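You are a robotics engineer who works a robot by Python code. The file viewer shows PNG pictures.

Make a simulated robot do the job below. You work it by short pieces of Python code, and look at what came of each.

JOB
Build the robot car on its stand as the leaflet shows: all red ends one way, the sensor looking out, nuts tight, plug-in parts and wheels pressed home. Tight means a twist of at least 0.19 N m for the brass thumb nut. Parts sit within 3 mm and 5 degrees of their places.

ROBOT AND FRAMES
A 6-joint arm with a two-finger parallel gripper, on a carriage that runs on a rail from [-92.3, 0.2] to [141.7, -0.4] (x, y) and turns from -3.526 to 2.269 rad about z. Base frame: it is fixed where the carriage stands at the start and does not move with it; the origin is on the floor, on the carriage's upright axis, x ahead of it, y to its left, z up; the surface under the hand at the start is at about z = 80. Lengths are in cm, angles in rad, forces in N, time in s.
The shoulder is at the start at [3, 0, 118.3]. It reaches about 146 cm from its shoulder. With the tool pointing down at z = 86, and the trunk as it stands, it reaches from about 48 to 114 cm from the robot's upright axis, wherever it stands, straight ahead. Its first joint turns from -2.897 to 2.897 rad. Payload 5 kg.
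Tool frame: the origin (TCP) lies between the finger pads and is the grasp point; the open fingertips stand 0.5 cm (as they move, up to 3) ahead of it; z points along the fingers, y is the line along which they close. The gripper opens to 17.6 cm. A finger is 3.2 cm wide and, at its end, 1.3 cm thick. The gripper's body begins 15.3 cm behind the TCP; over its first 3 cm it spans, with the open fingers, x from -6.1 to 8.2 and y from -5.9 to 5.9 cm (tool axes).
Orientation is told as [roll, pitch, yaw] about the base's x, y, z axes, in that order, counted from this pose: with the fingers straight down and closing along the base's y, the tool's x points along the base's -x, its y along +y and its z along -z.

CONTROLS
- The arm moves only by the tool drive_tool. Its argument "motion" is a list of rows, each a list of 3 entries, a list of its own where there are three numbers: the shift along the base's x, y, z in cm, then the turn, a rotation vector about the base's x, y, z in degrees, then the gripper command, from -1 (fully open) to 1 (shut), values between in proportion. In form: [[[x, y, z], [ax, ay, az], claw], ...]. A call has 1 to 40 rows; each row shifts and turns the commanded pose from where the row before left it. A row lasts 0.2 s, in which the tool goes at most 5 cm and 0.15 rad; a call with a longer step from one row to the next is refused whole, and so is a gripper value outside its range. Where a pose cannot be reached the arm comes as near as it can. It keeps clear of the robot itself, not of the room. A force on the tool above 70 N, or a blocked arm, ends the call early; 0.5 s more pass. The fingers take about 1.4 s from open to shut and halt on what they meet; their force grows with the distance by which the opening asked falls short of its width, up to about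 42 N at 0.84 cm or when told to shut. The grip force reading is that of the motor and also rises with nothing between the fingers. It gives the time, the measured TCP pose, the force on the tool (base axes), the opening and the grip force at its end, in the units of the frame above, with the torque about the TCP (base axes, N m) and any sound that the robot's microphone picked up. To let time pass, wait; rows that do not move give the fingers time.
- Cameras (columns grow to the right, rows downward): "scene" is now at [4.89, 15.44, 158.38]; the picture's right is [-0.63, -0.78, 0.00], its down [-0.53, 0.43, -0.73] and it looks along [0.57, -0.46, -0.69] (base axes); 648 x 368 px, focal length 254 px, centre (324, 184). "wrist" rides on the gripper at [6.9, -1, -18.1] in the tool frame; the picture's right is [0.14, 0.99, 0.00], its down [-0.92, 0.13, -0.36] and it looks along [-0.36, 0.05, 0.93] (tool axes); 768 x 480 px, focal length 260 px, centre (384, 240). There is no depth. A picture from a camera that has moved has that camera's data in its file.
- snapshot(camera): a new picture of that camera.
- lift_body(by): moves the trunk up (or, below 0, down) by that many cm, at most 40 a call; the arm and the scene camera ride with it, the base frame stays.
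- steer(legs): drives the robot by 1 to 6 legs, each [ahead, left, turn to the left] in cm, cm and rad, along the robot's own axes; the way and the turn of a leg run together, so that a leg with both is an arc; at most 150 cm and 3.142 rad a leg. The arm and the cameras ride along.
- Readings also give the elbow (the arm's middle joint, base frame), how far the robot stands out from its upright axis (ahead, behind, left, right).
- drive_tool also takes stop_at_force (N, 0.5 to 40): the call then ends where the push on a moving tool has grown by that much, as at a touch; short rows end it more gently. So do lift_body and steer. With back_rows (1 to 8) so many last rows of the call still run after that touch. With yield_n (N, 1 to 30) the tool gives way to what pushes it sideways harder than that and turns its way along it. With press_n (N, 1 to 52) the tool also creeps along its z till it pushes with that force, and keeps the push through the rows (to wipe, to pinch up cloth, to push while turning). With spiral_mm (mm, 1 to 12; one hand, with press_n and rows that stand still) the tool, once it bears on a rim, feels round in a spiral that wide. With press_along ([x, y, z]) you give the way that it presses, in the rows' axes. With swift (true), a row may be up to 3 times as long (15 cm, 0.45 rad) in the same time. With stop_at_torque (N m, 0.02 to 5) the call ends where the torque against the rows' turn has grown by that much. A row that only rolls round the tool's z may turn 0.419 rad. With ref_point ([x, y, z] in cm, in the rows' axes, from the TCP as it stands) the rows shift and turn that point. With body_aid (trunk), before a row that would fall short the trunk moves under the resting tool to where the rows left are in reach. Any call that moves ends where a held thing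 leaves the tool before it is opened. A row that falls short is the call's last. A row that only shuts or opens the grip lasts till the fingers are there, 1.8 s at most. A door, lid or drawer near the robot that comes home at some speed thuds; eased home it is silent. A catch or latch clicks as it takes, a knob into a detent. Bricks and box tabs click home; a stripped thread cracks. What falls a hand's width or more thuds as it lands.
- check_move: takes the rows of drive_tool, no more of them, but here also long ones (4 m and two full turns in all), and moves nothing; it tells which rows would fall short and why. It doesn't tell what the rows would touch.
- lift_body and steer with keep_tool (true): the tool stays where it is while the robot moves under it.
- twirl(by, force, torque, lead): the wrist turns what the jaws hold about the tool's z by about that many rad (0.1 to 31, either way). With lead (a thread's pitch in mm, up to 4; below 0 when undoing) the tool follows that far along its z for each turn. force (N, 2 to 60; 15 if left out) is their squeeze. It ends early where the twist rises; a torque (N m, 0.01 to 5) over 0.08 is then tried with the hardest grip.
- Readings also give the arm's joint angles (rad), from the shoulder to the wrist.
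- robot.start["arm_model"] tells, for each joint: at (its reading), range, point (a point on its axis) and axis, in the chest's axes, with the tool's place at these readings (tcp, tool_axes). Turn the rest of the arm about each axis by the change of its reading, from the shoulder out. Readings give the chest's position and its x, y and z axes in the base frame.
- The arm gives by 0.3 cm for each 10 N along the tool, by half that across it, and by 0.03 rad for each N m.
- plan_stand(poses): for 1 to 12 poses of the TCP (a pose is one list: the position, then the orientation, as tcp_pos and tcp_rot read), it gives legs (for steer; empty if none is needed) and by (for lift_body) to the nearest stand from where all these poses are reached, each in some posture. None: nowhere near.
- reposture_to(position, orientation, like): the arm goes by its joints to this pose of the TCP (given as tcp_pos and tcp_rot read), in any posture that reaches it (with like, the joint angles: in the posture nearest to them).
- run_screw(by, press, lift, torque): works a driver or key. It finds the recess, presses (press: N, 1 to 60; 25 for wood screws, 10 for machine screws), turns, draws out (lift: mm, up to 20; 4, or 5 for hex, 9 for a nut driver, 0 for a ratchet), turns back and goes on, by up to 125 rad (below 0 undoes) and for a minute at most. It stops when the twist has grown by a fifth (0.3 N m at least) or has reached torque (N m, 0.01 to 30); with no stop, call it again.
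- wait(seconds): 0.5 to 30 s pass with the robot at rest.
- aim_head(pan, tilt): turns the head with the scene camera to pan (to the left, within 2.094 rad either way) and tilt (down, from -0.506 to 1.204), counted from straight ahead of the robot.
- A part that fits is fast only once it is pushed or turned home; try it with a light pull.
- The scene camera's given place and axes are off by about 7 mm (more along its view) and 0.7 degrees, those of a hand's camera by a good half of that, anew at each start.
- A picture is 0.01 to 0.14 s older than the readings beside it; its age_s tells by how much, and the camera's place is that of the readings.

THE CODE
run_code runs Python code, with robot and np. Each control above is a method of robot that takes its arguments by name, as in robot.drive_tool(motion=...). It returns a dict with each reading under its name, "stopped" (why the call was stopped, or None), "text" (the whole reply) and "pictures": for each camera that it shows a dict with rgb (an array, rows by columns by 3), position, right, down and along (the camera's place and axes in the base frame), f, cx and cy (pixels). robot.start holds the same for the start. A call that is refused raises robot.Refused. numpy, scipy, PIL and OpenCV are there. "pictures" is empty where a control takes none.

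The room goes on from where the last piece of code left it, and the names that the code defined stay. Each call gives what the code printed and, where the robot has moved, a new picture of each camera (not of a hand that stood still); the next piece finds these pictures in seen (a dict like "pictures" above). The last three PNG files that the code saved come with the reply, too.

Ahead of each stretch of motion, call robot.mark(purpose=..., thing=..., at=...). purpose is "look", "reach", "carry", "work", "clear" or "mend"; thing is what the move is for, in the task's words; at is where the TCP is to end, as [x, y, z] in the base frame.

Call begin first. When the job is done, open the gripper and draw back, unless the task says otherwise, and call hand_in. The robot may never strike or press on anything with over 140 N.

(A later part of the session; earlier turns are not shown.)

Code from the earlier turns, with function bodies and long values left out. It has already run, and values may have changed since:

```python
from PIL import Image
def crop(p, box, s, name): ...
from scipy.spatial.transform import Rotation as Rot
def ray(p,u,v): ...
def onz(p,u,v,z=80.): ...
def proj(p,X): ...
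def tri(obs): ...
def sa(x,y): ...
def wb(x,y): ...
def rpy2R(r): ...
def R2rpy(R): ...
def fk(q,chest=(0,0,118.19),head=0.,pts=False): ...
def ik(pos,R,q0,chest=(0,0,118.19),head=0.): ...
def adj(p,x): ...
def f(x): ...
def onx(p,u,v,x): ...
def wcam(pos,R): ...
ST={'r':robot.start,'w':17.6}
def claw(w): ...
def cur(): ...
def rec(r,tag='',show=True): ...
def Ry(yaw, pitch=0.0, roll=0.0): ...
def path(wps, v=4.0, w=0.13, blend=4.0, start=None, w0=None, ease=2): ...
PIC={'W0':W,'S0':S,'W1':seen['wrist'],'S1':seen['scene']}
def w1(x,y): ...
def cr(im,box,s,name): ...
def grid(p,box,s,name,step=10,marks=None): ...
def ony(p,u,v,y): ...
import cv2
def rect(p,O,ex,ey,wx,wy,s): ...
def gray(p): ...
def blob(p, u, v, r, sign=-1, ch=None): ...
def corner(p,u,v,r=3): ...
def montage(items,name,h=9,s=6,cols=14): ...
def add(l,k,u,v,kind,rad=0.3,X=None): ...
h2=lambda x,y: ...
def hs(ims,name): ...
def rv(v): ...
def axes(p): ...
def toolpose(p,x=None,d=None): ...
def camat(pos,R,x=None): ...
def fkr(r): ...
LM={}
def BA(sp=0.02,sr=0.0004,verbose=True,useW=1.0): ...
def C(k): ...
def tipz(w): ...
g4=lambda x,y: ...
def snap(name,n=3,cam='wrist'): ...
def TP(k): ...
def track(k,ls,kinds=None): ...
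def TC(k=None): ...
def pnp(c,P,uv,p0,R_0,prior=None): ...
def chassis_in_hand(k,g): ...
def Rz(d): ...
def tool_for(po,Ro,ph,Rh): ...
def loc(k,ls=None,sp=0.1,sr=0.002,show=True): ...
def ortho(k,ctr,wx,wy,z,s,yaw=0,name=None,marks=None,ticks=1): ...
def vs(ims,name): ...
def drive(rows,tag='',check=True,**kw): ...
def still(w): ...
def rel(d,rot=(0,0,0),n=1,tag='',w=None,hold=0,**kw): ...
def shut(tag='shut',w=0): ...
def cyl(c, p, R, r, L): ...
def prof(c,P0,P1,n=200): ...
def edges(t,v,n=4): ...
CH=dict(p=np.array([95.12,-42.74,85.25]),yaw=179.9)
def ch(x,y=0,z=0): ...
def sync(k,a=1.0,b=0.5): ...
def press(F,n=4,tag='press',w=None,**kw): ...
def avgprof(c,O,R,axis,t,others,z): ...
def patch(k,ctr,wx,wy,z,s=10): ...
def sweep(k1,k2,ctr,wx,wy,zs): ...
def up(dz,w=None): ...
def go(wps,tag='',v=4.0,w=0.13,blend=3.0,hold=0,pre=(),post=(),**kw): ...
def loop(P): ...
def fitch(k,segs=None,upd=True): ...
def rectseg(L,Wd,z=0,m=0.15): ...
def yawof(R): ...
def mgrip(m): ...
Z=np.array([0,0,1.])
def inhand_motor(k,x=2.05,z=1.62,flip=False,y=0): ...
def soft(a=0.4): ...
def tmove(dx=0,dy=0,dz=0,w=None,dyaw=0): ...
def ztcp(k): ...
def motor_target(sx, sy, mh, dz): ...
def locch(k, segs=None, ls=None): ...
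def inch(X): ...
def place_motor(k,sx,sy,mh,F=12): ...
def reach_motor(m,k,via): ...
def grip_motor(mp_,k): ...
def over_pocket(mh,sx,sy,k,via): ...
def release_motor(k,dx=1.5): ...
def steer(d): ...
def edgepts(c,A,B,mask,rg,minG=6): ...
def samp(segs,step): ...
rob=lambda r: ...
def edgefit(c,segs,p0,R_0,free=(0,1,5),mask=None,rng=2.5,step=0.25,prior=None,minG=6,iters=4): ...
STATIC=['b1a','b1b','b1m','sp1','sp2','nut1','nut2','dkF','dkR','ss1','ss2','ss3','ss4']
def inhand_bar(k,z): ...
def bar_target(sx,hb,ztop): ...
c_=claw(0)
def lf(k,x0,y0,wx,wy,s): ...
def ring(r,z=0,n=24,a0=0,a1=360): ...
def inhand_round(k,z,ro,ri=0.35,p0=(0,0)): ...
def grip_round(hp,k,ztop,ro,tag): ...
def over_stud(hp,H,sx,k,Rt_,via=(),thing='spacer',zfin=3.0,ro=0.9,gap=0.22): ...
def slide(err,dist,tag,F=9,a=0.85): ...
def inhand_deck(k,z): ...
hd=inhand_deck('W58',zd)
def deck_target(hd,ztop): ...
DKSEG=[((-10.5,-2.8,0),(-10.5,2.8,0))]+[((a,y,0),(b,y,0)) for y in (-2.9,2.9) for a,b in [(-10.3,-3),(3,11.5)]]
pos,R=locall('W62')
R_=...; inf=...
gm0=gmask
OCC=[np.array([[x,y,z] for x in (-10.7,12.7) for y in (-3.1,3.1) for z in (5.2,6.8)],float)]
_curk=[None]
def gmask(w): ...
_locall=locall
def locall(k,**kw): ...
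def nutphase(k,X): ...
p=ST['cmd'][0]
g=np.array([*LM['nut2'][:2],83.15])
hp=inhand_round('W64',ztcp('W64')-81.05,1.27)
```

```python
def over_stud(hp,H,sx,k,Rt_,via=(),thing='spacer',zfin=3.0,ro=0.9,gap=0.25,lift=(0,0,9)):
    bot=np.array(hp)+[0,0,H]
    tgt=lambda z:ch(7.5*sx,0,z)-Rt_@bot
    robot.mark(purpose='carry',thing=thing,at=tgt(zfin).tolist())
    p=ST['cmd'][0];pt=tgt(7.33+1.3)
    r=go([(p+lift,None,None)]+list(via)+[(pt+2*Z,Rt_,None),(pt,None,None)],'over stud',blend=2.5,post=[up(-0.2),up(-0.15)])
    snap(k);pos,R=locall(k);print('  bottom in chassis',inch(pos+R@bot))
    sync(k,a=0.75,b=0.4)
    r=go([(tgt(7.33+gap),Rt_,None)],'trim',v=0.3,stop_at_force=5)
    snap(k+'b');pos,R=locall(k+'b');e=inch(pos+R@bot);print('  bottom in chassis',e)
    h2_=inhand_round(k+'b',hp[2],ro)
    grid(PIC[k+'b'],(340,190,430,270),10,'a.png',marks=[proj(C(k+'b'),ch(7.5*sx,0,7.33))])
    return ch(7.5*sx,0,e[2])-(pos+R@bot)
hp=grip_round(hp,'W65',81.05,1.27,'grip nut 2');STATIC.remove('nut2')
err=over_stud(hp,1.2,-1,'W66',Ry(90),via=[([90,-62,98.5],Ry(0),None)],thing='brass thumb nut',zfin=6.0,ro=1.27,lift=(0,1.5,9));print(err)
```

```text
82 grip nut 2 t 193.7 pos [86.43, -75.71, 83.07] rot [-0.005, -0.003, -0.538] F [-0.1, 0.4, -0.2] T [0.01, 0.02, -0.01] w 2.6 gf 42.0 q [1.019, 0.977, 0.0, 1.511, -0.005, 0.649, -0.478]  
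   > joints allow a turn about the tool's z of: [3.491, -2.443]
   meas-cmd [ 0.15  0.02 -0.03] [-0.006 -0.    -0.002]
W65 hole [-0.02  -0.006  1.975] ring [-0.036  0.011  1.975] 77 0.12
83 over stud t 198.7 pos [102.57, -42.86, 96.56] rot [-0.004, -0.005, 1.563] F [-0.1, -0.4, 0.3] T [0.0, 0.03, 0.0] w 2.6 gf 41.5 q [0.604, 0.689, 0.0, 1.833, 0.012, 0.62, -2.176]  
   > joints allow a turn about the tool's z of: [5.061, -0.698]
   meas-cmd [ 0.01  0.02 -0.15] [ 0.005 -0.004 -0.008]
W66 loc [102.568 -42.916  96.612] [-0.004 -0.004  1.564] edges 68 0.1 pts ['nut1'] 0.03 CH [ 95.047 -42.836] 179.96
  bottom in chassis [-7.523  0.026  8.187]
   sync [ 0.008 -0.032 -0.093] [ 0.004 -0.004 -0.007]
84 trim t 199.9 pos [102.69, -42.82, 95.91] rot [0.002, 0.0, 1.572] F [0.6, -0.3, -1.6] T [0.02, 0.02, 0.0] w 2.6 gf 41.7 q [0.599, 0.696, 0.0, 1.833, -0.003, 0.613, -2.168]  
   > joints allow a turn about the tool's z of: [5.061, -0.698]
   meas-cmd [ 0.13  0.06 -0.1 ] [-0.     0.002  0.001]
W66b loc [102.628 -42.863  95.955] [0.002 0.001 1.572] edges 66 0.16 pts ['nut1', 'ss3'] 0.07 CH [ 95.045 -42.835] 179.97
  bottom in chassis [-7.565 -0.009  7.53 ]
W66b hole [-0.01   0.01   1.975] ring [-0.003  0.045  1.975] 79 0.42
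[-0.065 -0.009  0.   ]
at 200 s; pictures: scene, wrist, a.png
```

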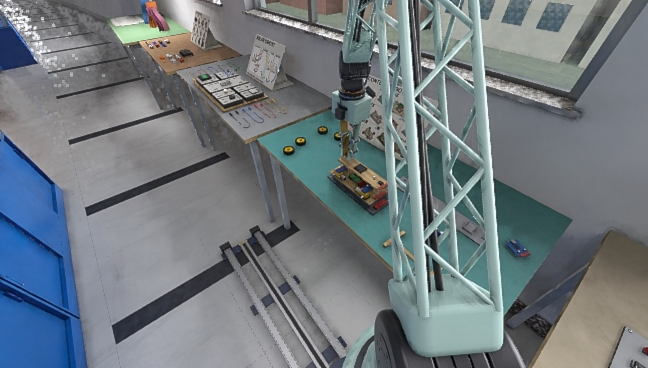

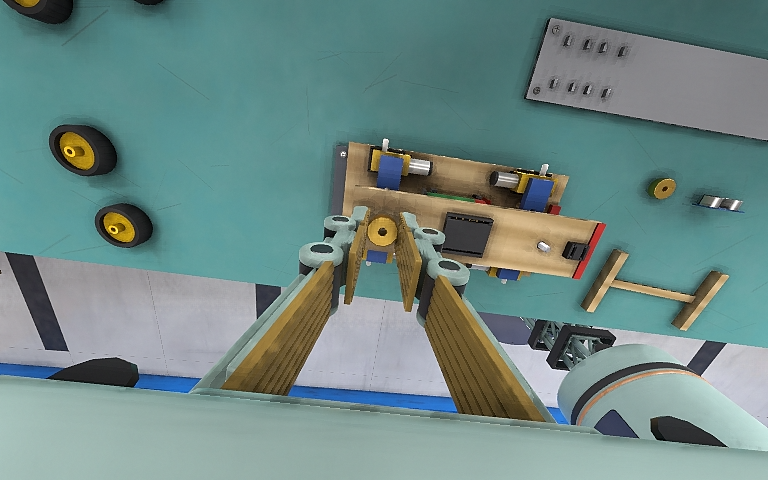

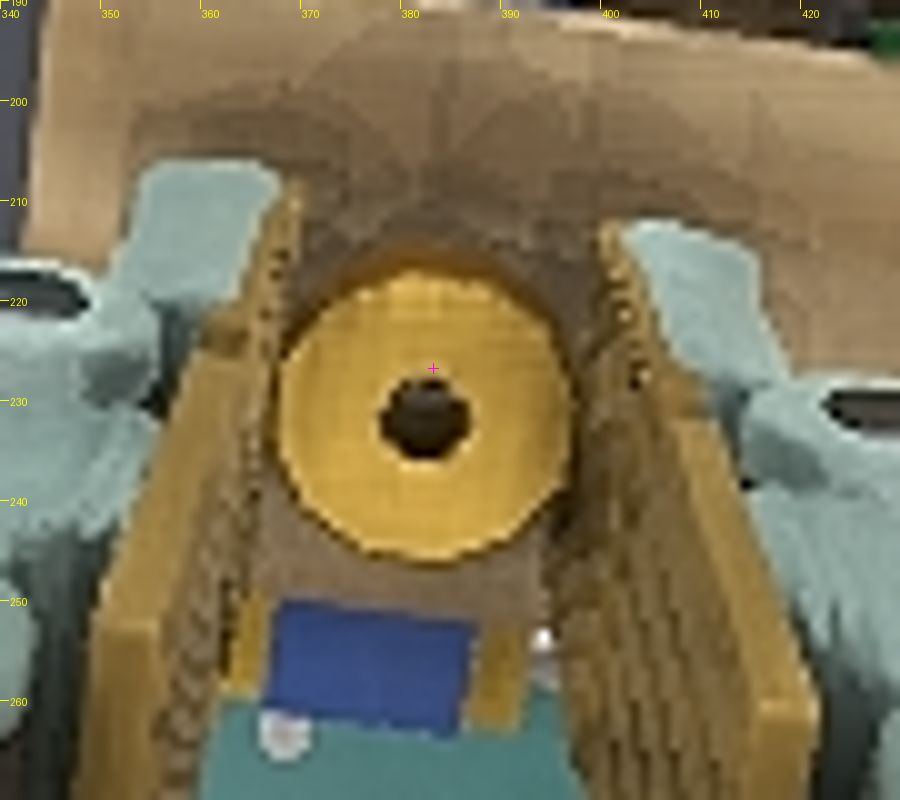

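```python
rows=[[[-0.055,-0.01,-0.03],[0,0,0],c_]]+[[[0,0,-0.2],[0,0,0],c_]]*9
r=drive(rows,'set nut',stop_at_force=5,yield_n=3)
snap('W67');pos,R=locall('W67');bot=hp+[0,0,1.2];print(inch(pos+R@bot))
grid(PIC['W67'],(340,190,430,270),10,'a.png',marks=[proj(C('W67'),ch(-7.5,0,7.33))])
```

```text
85 set nut t 201.9 pos [102.54, -42.78, 95.01] rot [0.0, 0.003, 1.574] F [0.5, 1.7, 1.3] T [0.02, -0.01, -0.01] w 2.6 gf 41.6 q [0.599, 0.709, 0.0, 1.84, -0.002, 0.593, -2.169] STOP stopped in row 8: the force on the tool changed by as much as was asked; the commanded pose now lies on the row's line, as far along as the tool got
   > joints allow a turn about the tool's z of: [5.061, -0.698]
   > stopped in row 8: the force on the tool changed by as much as was asked; the commanded pose now lies on the row's line, as far along as the tool got
   meas-cmd [0.04 0.11 0.  ] [-0.003 -0.     0.003]
W67 loc [102.564 -42.823  94.886] [-0.     0.002  1.573] edges 64 0.11 pts ['nut1'] 0.03 CH [ 95.048 -42.829] 179.97
[-7.506 -0.039  6.461]
at 202 s; pictures: scene, wrist, a.png
```

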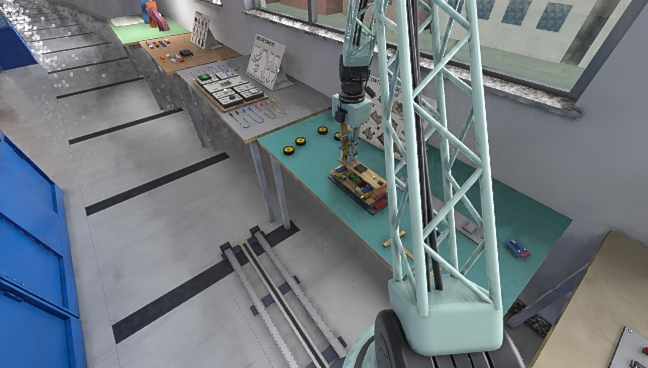

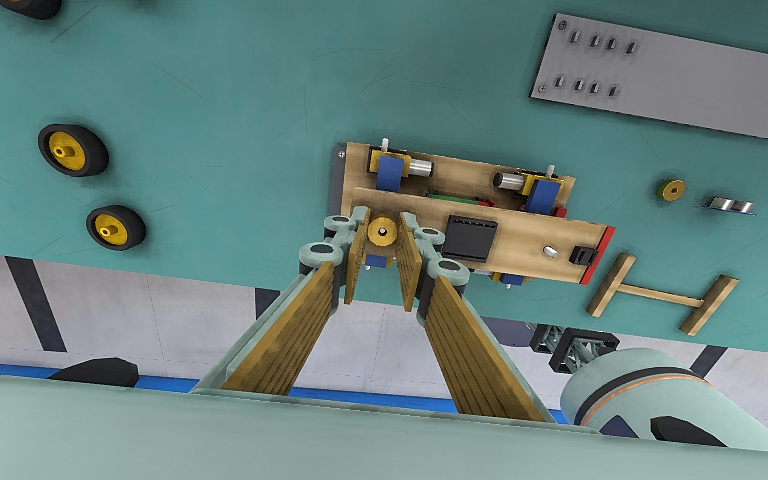

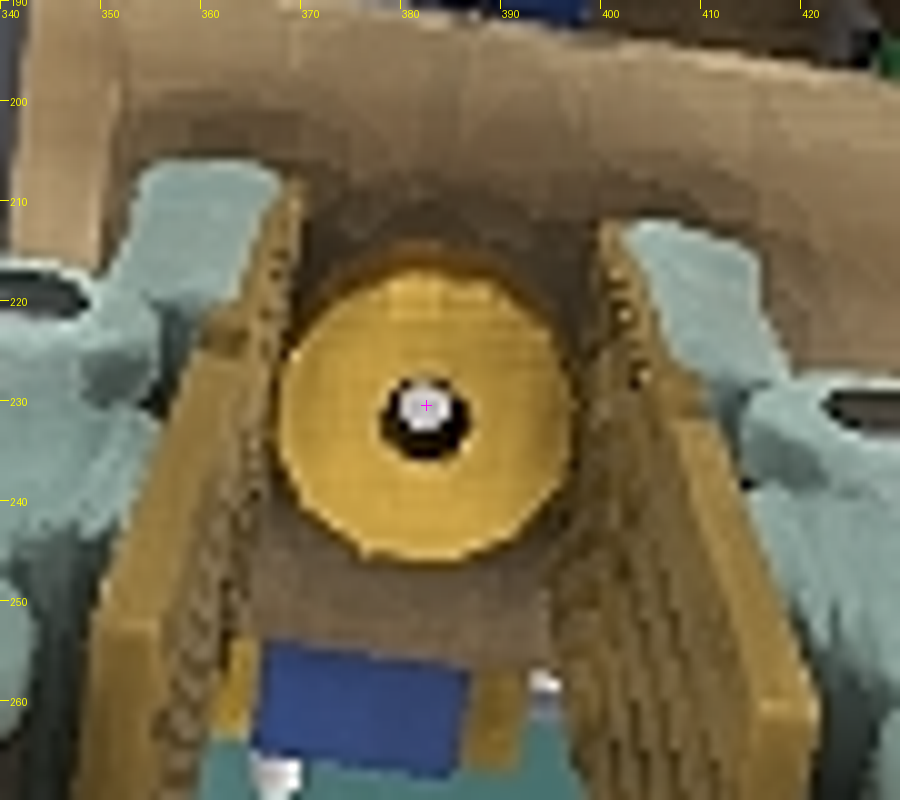

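```python
robot.mark(purpose='work',thing='brass thumb nut',at=ch(-7.5,0,9.15).tolist())
sync('W67',a=1,b=0)
r=drive([[[0,0,0],[0,0,-18],c_]]*15,'turn',press_n=4,stop_at_torque=0.15)
snap('W68');pos,R=locall('W68');print(inch(pos+R@bot));inhand_round('W68',hp[2],1.27)
grid(PIC['W68'],(340,190,430,270),10,'a.png',marks=[proj(C('W68'),ch(-7.5,0,7.33))])
```

```text
sync [ 0.061  0.064 -0.124] [-0.002 -0.     0.003]
86 turn t 206.9 pos [102.69, -42.77, 94.76] rot [0.0, 0.0, 3.143] F [0.1, 0.6, 3.5] T [0.02, 0.0, 0.02] w 2.6 gf 41.3 q [0.6, 0.71, 0.0, 1.838, 0.0, 0.593, 2.543]  
   > joints allow a turn about the tool's z of: [0.349, -5.411]
   meas-cmd [ 0.13  0.05 -0.13] [-0.    -0.     0.001]
W68 loc [102.607 -42.847  94.805] [ 0.    -0.    -3.141] edges 67 0.14 pts ['ss3', 'ss4'] 0.32 CH [ 95.097 -42.846] 179.93
[-7.474  0.002  6.38 ]
W68 hole [-0.113  0.029  1.975] ring [-0.026  0.034  1.975] 80 0.39
at 207 s; pictures: scene, wrist, a.png
```

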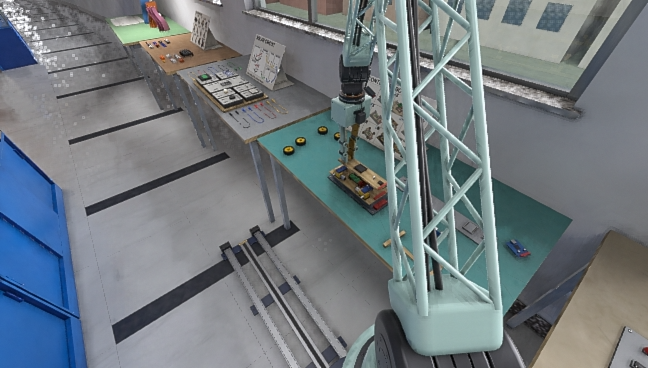

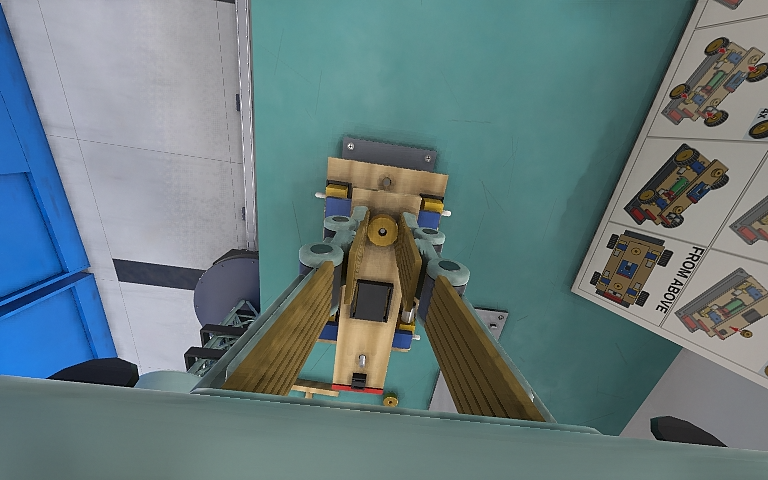

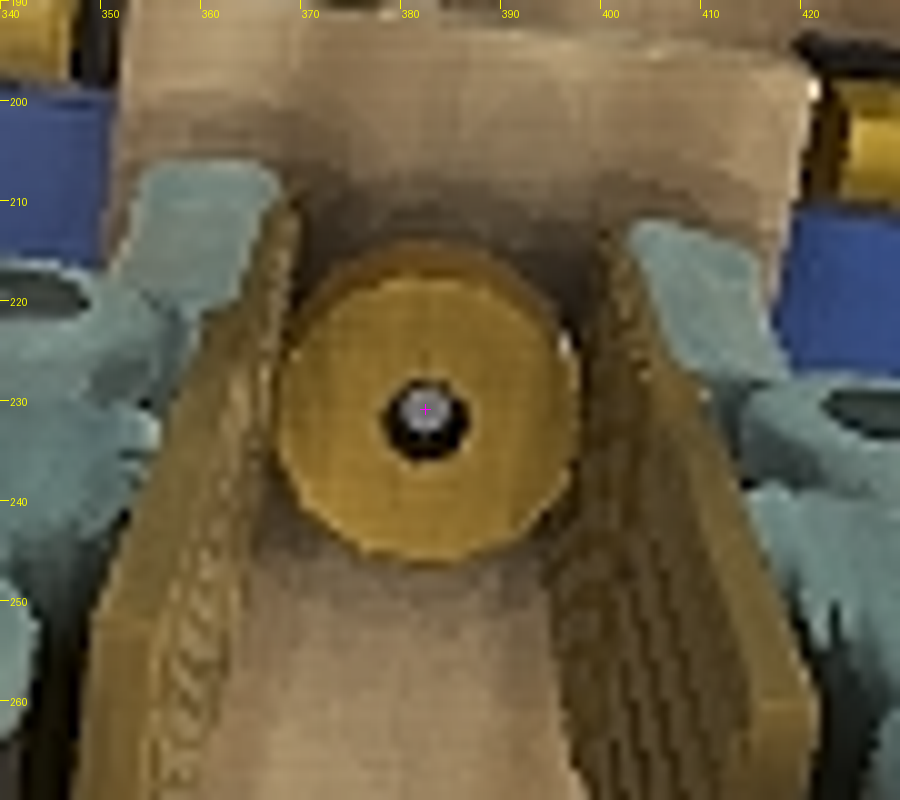

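```python
def twirl(by,**kw):
    r=robot.twirl(by=by,**kw);rec(r,'twirl');ST['w']=r['width'];ST['cmd']=(np.array(r['tcp_pos']),Ry(np.degrees(r['tcp_rot'][2])));return r
r=twirl(12.6,force=15,torque=0.28,lead=1.0)
snap('W69');pos,R=locall('W69');print(inch(pos+R@bot));inhand_round('W69',hp[2],1.27)
grid(PIC['W69'],(340,190,430,270),10,'a.png',marks=[proj(C('W69'),ch(-7.5,0,7.33))])
```

```text
87 twirl t 258.9 pos [102.75, -42.76, 94.68] rot [-0.002, -0.004, -0.049] F [0.3, 0.1, 0.6] T [0.02, 0.04, -0.02] w 3.84 gf 0.1 q [0.599, 0.71, 0.0, 1.843, 0.003, 0.583, -0.552]  
   > mean force: [0.05, -0.21, 0.0]
   > fingers rolled: 12.601
   > strokes: 6
W69 loc [102.661 -42.836  94.649] [-0.002 -0.005 -0.049] edges 34 0.11 pts [] None CH [ 95.097 -42.838] 179.93
[-7.615 -0.014  6.224]
W69 hole [-0.01  -0.004  1.975] ring [ 0.003 -0.018  1.975] 77 0.31
at 259 s; pictures: scene, wrist, a.png
```

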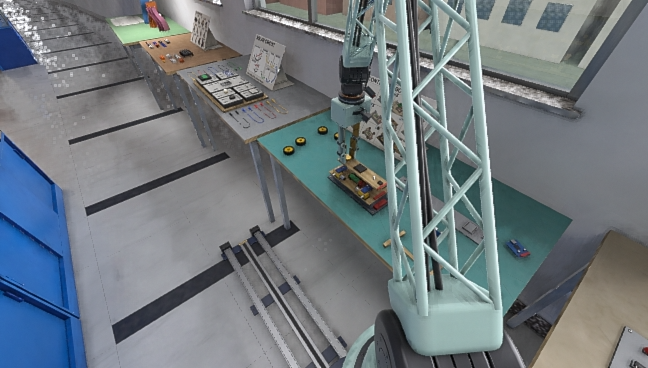

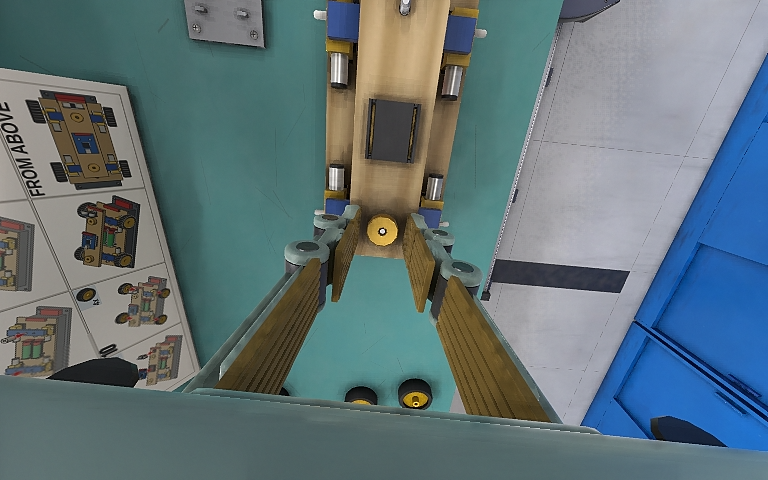

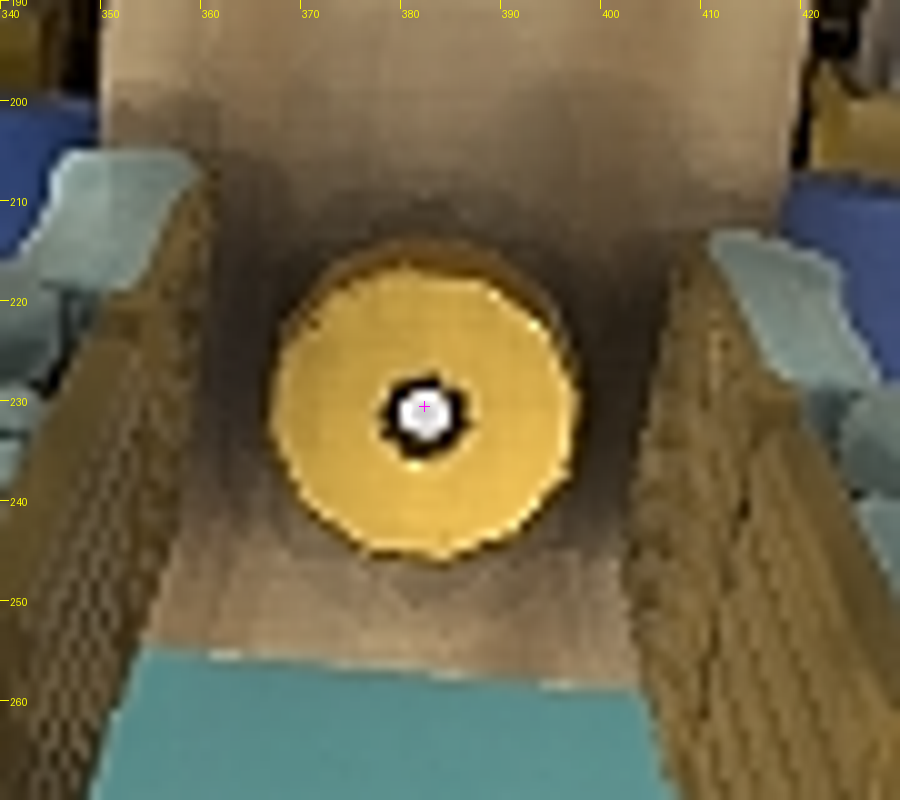

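```python
import time;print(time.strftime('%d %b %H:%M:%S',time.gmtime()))
r=twirl(25,force=15,torque=0.28,lead=1.0)
print(r['text'])
snap('W70');pos,R=locall('W70');print(inch(pos+R@bot));inhand_round('W70',hp[2],1.27)
grid(PIC['W70'],(340,190,430,270),10,'a.png',marks=[proj(C('W70'),ch(-7.5,0,7.33))])
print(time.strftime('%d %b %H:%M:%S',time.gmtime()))
```

```text
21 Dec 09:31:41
88 twirl t 294.6 pos [102.55, -42.86, 94.55] rot [0.001, -0.006, -1.917] F [1.5, 0.3, 1.5] T [0.04, 0.01, -0.02] w 3.84 gf 0.1 q [0.597, 0.714, 0.0, 1.84, -0.009, 0.586, 1.328] STOP the twist at the wrist rose to the torque asked for
   > mean force: [0.59, 0.02, 1.38]
   > fingers rolled: 9.093
   > strokes: 5
   > stopped: the twist at the wrist rose to the torque asked for
time: 294.6
tcp_pos: [102.55, -42.86, 94.55]
tcp_rot: [0.001, -0.006, -1.917]
contact_force: [1.5, 0.3, 1.5]
mean force: [0.59, 0.02, 1.38]
wrist_torque: [0.04, 0.01, -0.02]
width: 3.84
finger_force: 0.1
joint angles: [0.597, 0.714, 0.0, 1.84, -0.009, 0.586, 1.328]
elbow: [78.06, -25.94, 164.76]
trunk travel left (down, up): [-15.0, 20.0]
robot x, y, heading: [36.9, 0.01, 0.0]
stands out: [127.8, 152.3, 35.0, 49.5]
chest position: [37.08, -0.07, 118.31]
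chest axes: [[1.0, 0.0012, 0.0], [-0.0012, 1.0, 0.0], [0.0, 0.0, 1.0]]
head pan, tilt: [-0.679, 0.756]
fingers rolled: 9.093
strokes: 5
stopped: the twist at the wrist rose to the torque asked for
W70 loc [102.577 -42.835  94.431] [ 0.001 -0.005 -1.918] edges 69 0.11 pts ['nut1', 'ss4'] 0.22 CH [ 95.083 -42.819] 180.02
[-7.489  0.072  6.006]
W70 hole [0.003 0.002 1.975] ring [ 0.001 -0.006  1.975] 84 0.2
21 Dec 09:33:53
at 295 s; pictures: scene, wrist, a.png
```

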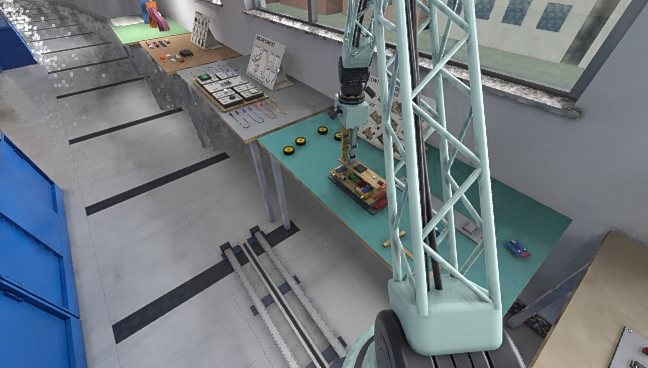

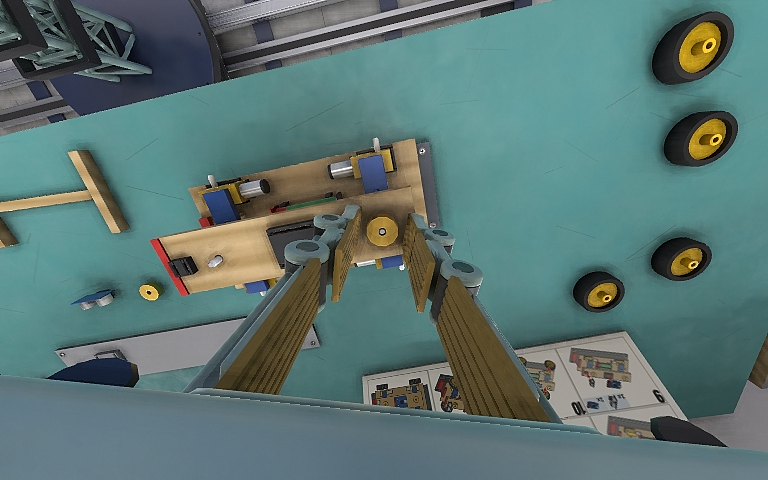

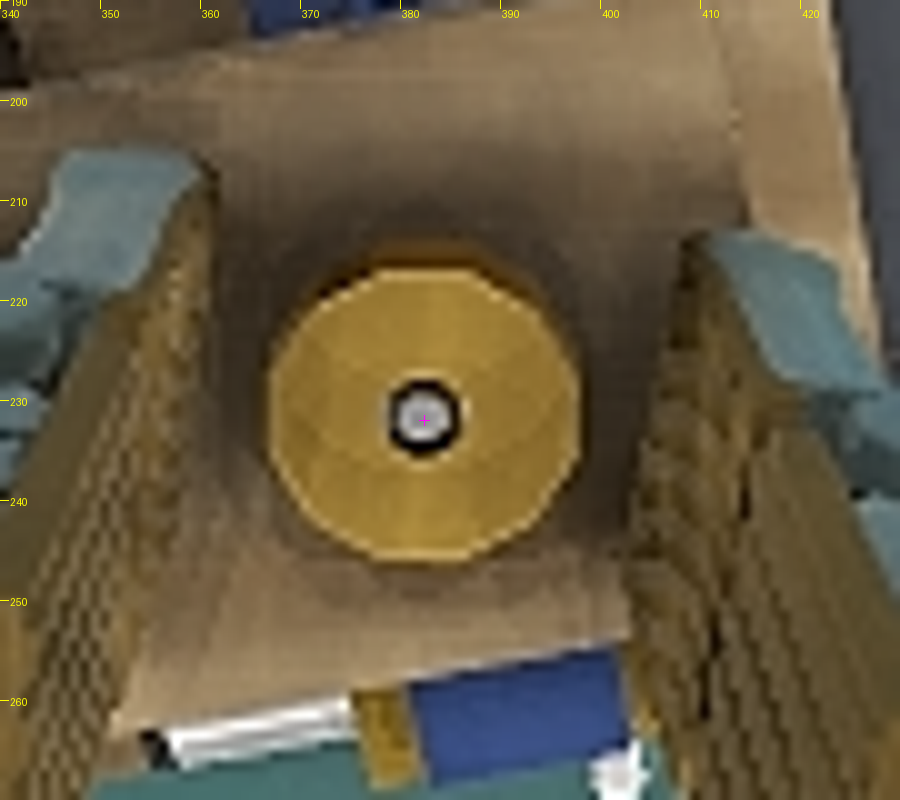

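```python
def box(c,x0,x1,y0,y1,z0,z1,frame=None):
    f=(lambda x,y,z:ch(x,y,z)) if frame is None else frame
    L=[[f(x0,y0,z),f(x1,y0,z),f(x1,y1,z),f(x0,y1,z),f(x0,y0,z)] for z in (z0,z1)]+[[f(x,y,z0),f(x,y,z1)] for x in (x0,x1) for y in (y0,y1)]
    return [proj(c,np.array(l)) for l in L]
ims=[]
for k in ['W70','W67','W68','W63']:
    c=C(k);u,v=proj(c,ch(10.7,0,6.3));bx=(int(u)-22,int(v)-22,int(u)+22,int(v)+22)
    ims.append(grid(PIC[k],bx,10,None,marks=box(c,9.85,11.55,-.75,.75,5.97,6.67)))
hs(ims,'a.png')
hs([grid(PIC[k],(int(u)-22,int(v)-22,int(u)+22,int(v)+22),10,None) for k in ['W70','W67','W68','W63'] for u,v in [proj(C(k),ch(10.7,0,6.3))]],'b.png')
```

```text
at 295 s; pictures: a.png, b.png
```

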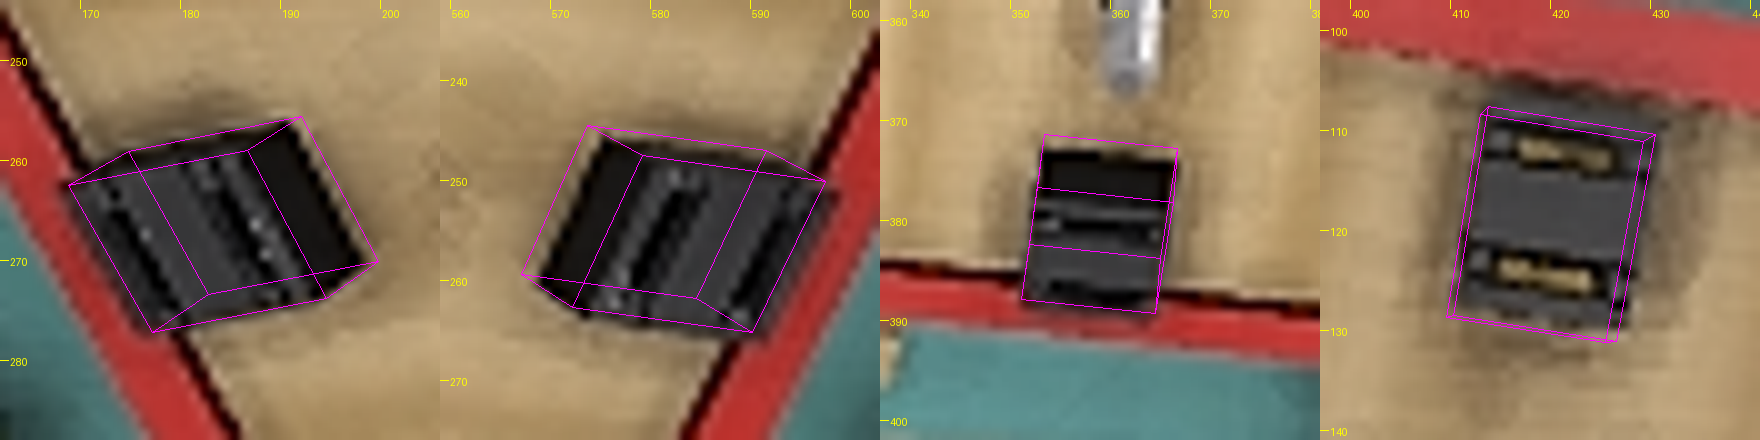

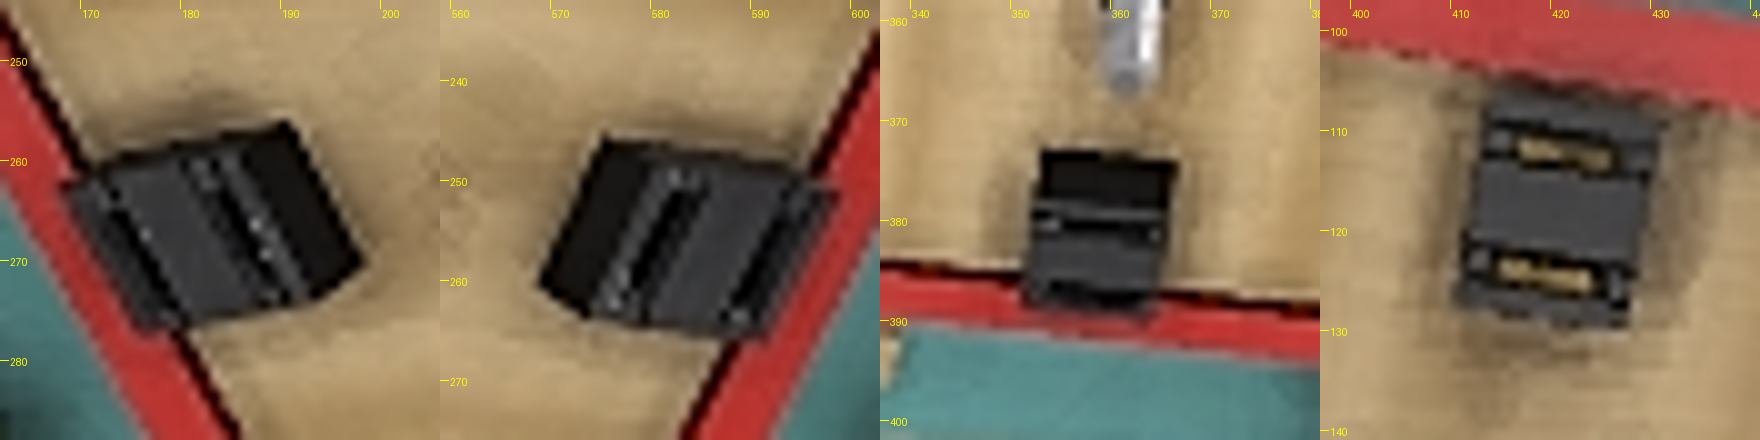

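```python
print(STATIC); print({k:np.round(v,2) for k,v in LM.items()})
print(ST['cmd'], ST['r']['text'])
p=snap('S71',cam='scene');Image.fromarray(p['rgb']).resize((1296,736),Image.LANCZOS).save('a.png')
p=snap('W71');Image.fromarray(p['rgb']).resize((1536,960),Image.LANCZOS).save('b.png')
```

```text
['nut1', 'ss1', 'ss2', 'ss3', 'ss4']
{'b1a': array([ 97.25, -59.56,  80.57]), 'b1b': array([101.64, -61.55,  80.53]), 'b1m': array([ 99.45, -60.55,  80.56]), 'chF': array([ 70.34, -35.84,  81.69]), 'chR': array([ 55.14, -33.27,  81.64]), 'chc1': array([ 76.19, -43.13,  81.68]), 'chc2': array([ 78.26, -30.89,  81.68]), 'dkF': array([ 64.07, -75.38,  80.54]), 'dkR': array([ 78.59, -79.18,  80.54]), 'lfc': array([ 93.03, -71.79,  80.33]), 'lfd': array([134.6 , -70.44,  80.8 ]), 'nut1': array([ 67.47, -49.21,  81.04]), 'nut2': array([ 86.38, -75.77,  81.06]), 'pinF': array([ 90.09, -42.77,  86.08]), 'pinR': array([105.51, -42.8 ,  86.1 ]), 'sp1': array([ 75.05, -52.58,  81.99]), 'sp2': array([ 94.63, -67.35,  81.95]), 'ss1': array([ 81.92, -47.45,  80.7 ]), 'ss2': array([ 81.95, -38.18,  80.66]), 'cFL': array([ 83.16, -36.46,  85.29]), 'cFR': array([ 83.28, -48.85,  85.52]), 'cRL': array([107.08, -36.62,  85.48]), 'cRR': array([106.96, -48.84,  85.75]), 'stR': array([102.62, -42.75,  92.59]), 'stF': array([ 87.62, -42.73,  92.55]), 'gRL': array([102.63, -40.36,  88.73]), 'gRR': array([102.62, -45.15,  88.68]), 'gFL': array([ 87.62, -40.33,  88.6 ]), 'gFR': array([ 87.62, -45.13,  88.6 ]), 'ss3': array([108.17, -47.42,  80.64]), 'ss4': array([108.2 , -38.19,  80.57])}
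(array([102.55, -42.86,  94.55]), array([[ 0.339,  0.941,  0.   ],
       [ 0.941, -0.339,  0.   ],
       [ 0.   ,  0.   , -1.   ]])) time: 294.6
tcp_pos: [102.55, -42.86, 94.55]
tcp_rot: [0.001, -0.006, -1.917]
contact_force: [1.5, 0.3, 1.5]
mean force: [0.59, 0.02, 1.38]
wrist_torque: [0.04, 0.01, -0.02]
width: 3.84
finger_force: 0.1
joint angles: [0.597, 0.714, 0.0, 1.84, -0.009, 0.586, 1.328]
elbow: [78.06, -25.94, 164.76]
trunk travel left (down, up): [-15.0, 20.0]
robot x, y, heading: [36.9, 0.01, 0.0]
stands out: [127.8, 152.3, 35.0, 49.5]
chest position: [37.08, -0.07, 118.31]
chest axes: [[1.0, 0.0012, 0.0], [-0.0012, 1.0, 0.0], [0.0, 0.0, 1.0]]
head pan, tilt: [-0.679, 0.756]
fingers rolled: 9.093
strokes: 5
stopped: the twist at the wrist rose to the torque asked for
at 295 s; pictures: a.png, b.png
```

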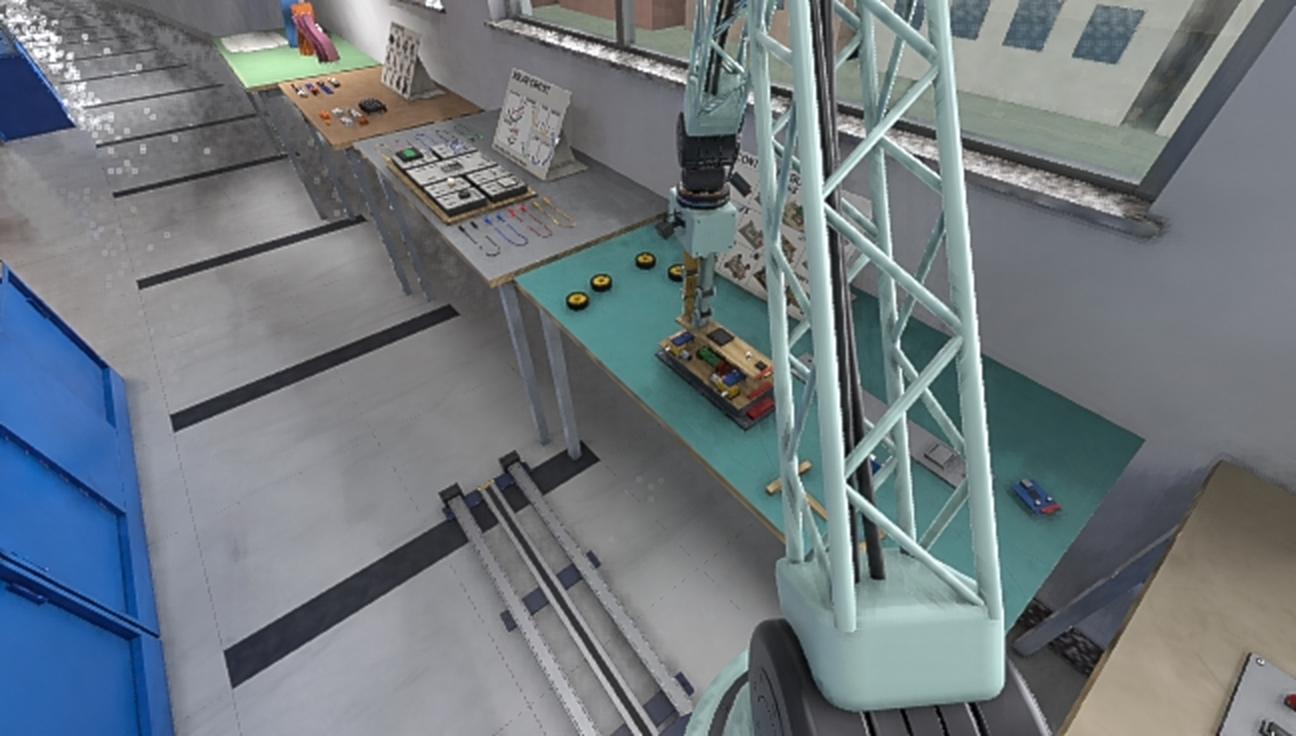

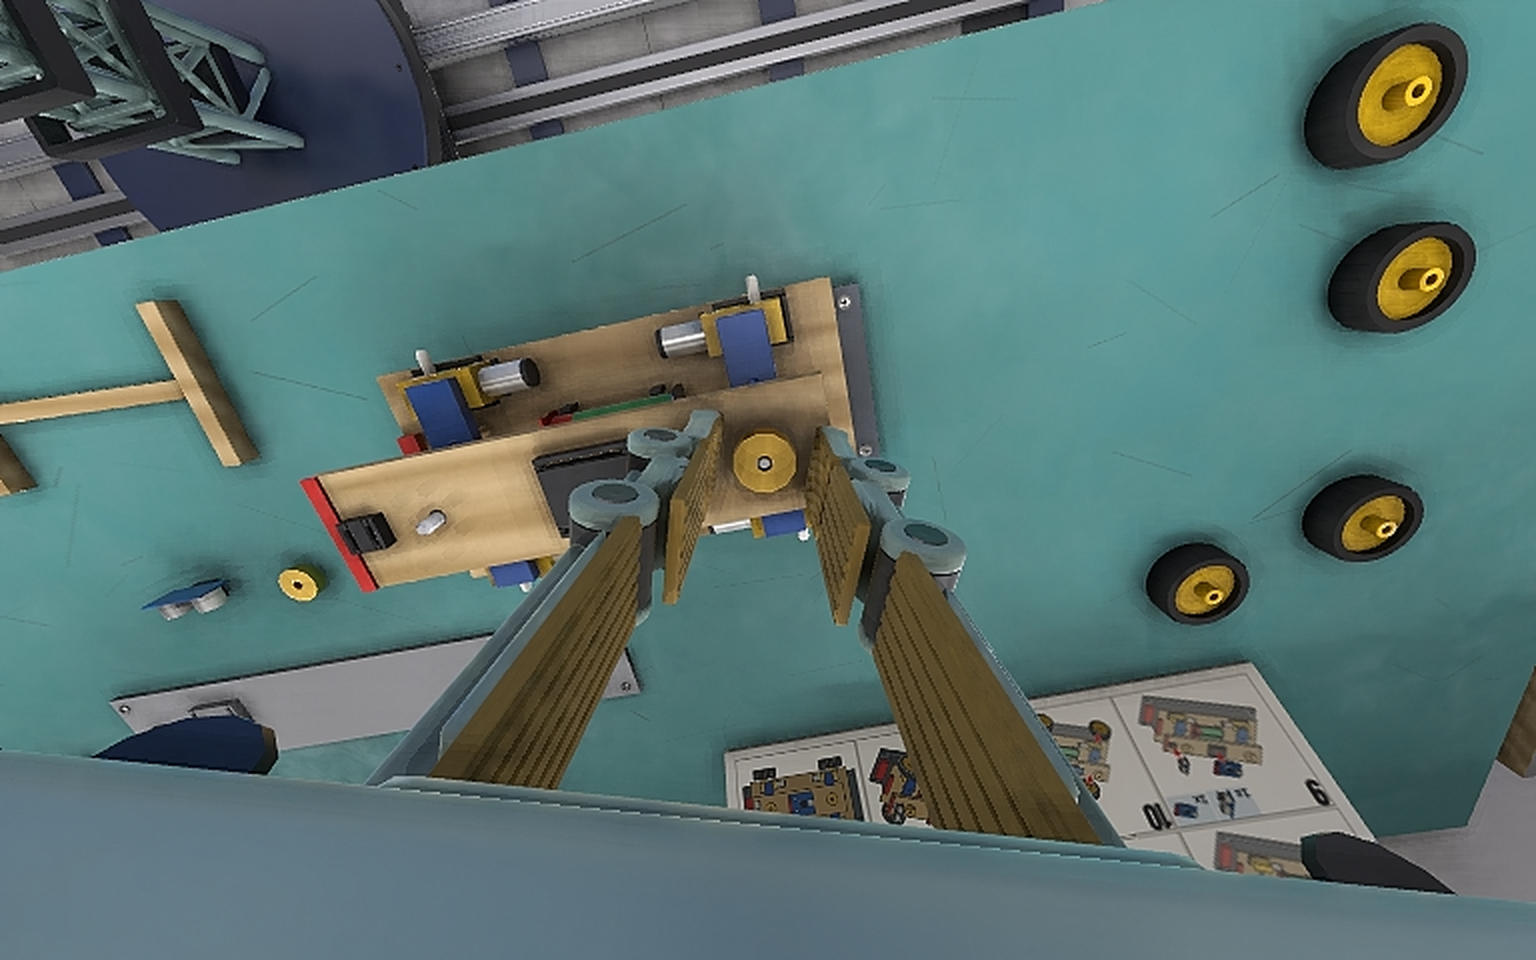

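```python
p=ST['cmd'][0]
robot.mark(purpose='clear',thing='brass thumb nut',at=(p+[0,0,3.5]).tolist())
r=drive([up(1.0),up(2.5)],'clear')
n1=LM['nut1'];pt=np.array([n1[0],n1[1],81.05+2.33])
robot.mark(purpose='reach',thing='brass thumb nut',at=pt.tolist())
r=go([([98,-43.5,99],None,4.0),([76,-48,98],Ry(-25),None),(pt+6*Z,Ry(-9),None),(pt+0.5*Z,None,None)],'to nut 1',blend=3,post=[up(-0.3),up(-0.2)])
snap('W72');pos,R=locall('W72')
hp=inhand_round('W72',ztcp('W72')-81.05,1.27);print(ztcp('W72'),tipz(2.6),tipz(3.84),nutphase('W72',hp))
Image.fromarray(PIC['W72']['rgb']).resize((1536,960),Image.LANCZOS).save('b.png')
```

```text
89 clear t 295.4 pos [102.56, -42.89, 98.01] rot [0.003, -0.007, -1.917] F [1.3, 0.4, -0.3] T [0.04, 0.03, -0.01] w 3.9 gf 0.0 q [0.599, 0.672, 0.0, 1.831, -0.009, 0.635, 1.326]  
   > joints allow a turn about the tool's z of: [1.571, -4.363]
   meas-cmd [ 0.01 -0.03 -0.04] [-0.008 -0.     0.   ]
90 to nut 1 t 300.2 pos [67.62, -49.09, 83.4] rot [0.002, -0.001, -0.161] F [-0.2, -0.1, -0.8] T [0.03, 0.01, 0.0] w 3.85 gf 0.1 q [1.059, 0.745, 0.0, 2.302, 0.035, 0.094, -0.934]  
   > joints allow a turn about the tool's z of: [4.014, -2.094]
   meas-cmd [0.15 0.12 0.02] [ 0.002 -0.001 -0.004]
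W72 loc [ 67.547 -49.191  83.336] [ 0.002 -0.001 -0.161] edges 0 None pts ['nut1', 'ss1'] 0.12 CH [ 95.083 -42.819] 180.02
W72 hole [ 0.068 -0.026  2.289] ring [ 0.072 -0.035  2.289] 84 0.2
83.33879772451684 2.820520625037833 2.896153773552582 (np.float64(29.9), array([ 1.244,  0.006,  0.002, -0.014,  0.   ]))
at 300 s; pictures: scene, wrist, b.png
```

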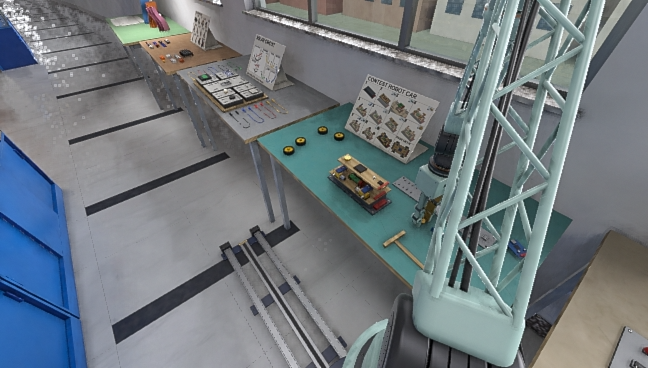

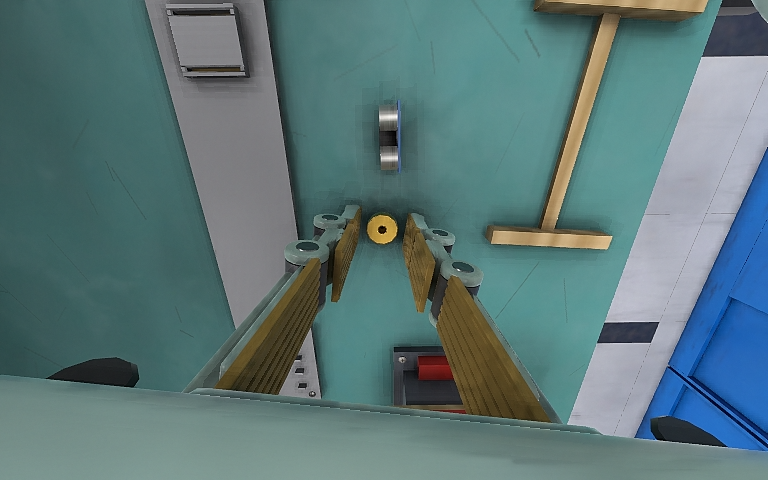

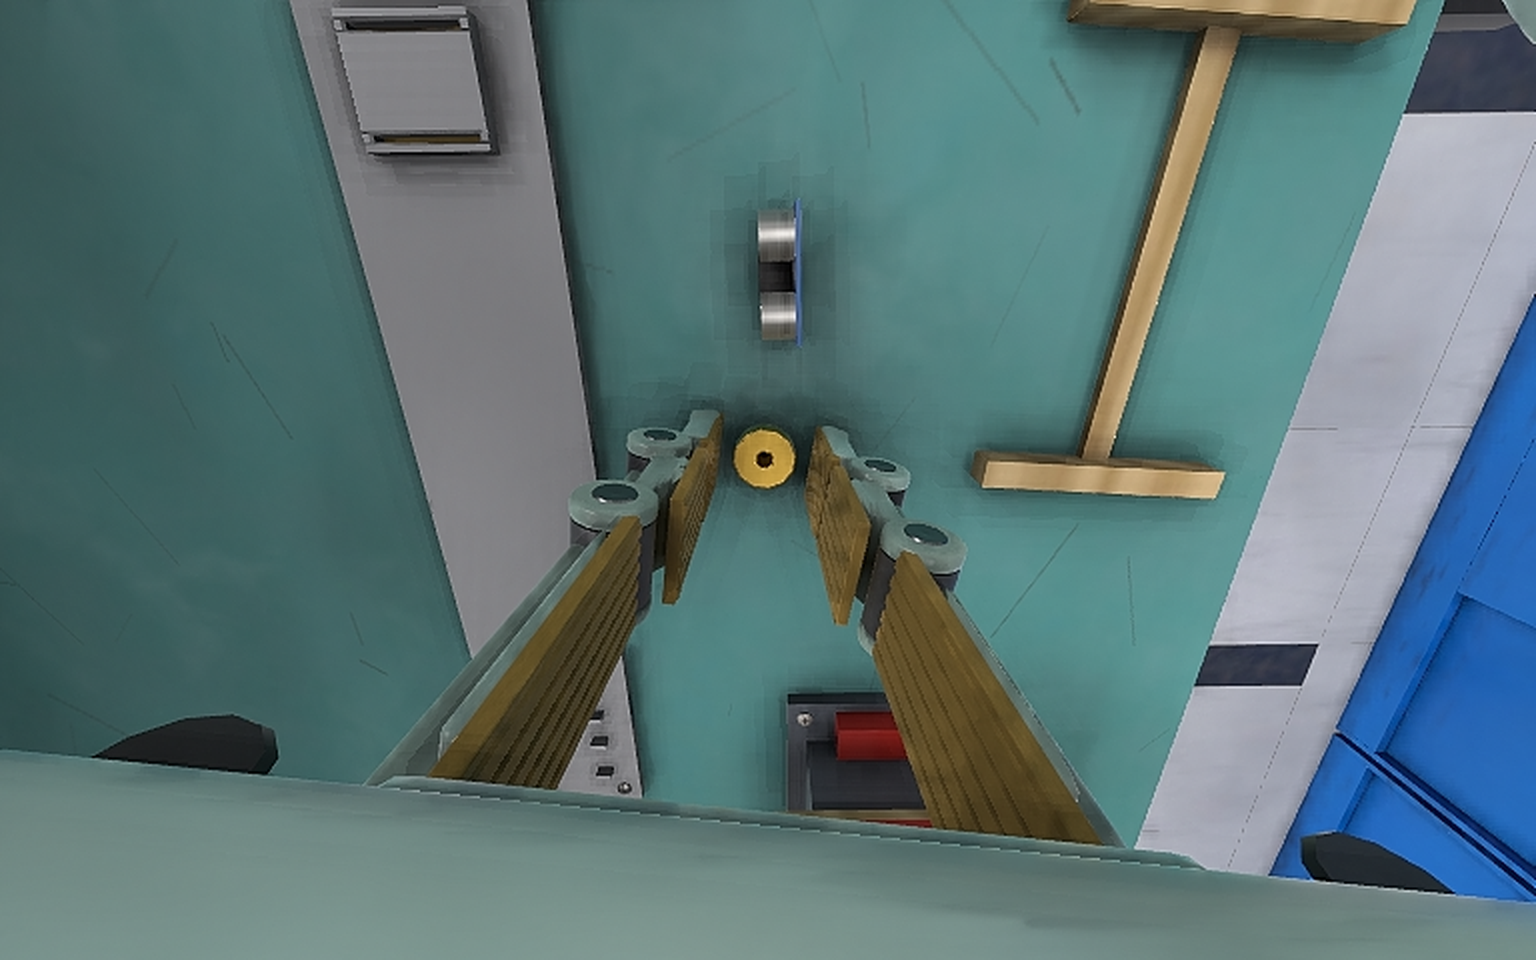

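```python
robot.mark(purpose='reach',thing='brass thumb nut',at=ST['cmd'][0].tolist())
hp=grip_round(hp,'W73',81.05,1.27,'grip nut 1')
STATIC.remove('nut1')
print(hp)
if 2.2<ST['r']['width']<2.8:
    err=over_stud(hp,1.2,1,'W74',Ry(90),via=[([74,-47,98],Ry(25),None),([84,-43.5,99],Ry(75),None)],thing='brass thumb nut',zfin=6.0,ro=1.27)
    print(err)
```

```text
91 grip nut 1 t 301.8 pos [67.48, -49.12, 83.16] rot [-0.001, -0.007, -0.158] F [0.4, -0.1, 0.3] T [0.0, -0.03, 0.01] w 2.4 gf 41.6 q [1.063, 0.745, 0.0, 2.304, 0.059, 0.089, -0.963]  
   > joints allow a turn about the tool's z of: [4.014, -2.094]
   meas-cmd [ 0.08  0.12 -0.22] [-0.002 -0.007 -0.001]
W73 hole [-0.056  0.008  2.253] ring [-0.044  0.007  2.253] 74 0.32
[-0.044  0.007  2.253]
92 over stud t 306.2 pos [87.64, -42.87, 96.79] rot [0.001, -0.007, 1.562] F [0.8, 1.3, -0.7] T [0.02, 0.03, 0.0] w 2.4 gf 41.7 q [0.735, 0.578, 0.0, 2.103, 0.012, 0.464, -2.307]  
   > joints allow a turn about the tool's z of: [5.236, -0.698]
   meas-cmd [ 0.05 -0.   -0.19] [ 0.007  0.001 -0.009]
W74 loc [ 87.657 -42.9    96.734] [ 0.001 -0.007  1.562] edges 55 0.1 pts ['ss1'] 0.26 CH [ 95.094 -42.838] 180.09
  bottom in chassis [ 7.447 -0.016  8.032]
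   sync [ 0.067 -0.034 -0.249] [ 0.007  0.001 -0.009]
93 trim t 307.3 pos [87.7, -42.75, 96.36] rot [0.001, -0.006, 1.572] F [-1.1, 0.0, -0.3] T [0.0, 0.02, -0.01] w 2.4 gf 41.8 q [0.735, 0.585, 0.0, 2.107, 0.012, 0.456, -2.316]  
   > joints allow a turn about the tool's z of: [5.236, -0.698]
   meas-cmd [0.1  0.14 0.08] [0.006 0.001 0.001]
W74b loc [ 87.635 -42.848  96.254] [ 0.001 -0.007  1.572] edges 58 0.12 pts [] None CH [ 95.099 -42.826] 180.14
  bottom in chassis [ 7.476 -0.063  7.551]
W74b hole [-0.055  0.016  2.253] ring [-0.055  0.06   2.253] 73 0.41
[-0.024 -0.063  0.   ]
at 307 s; pictures: scene, wrist, a.png
```

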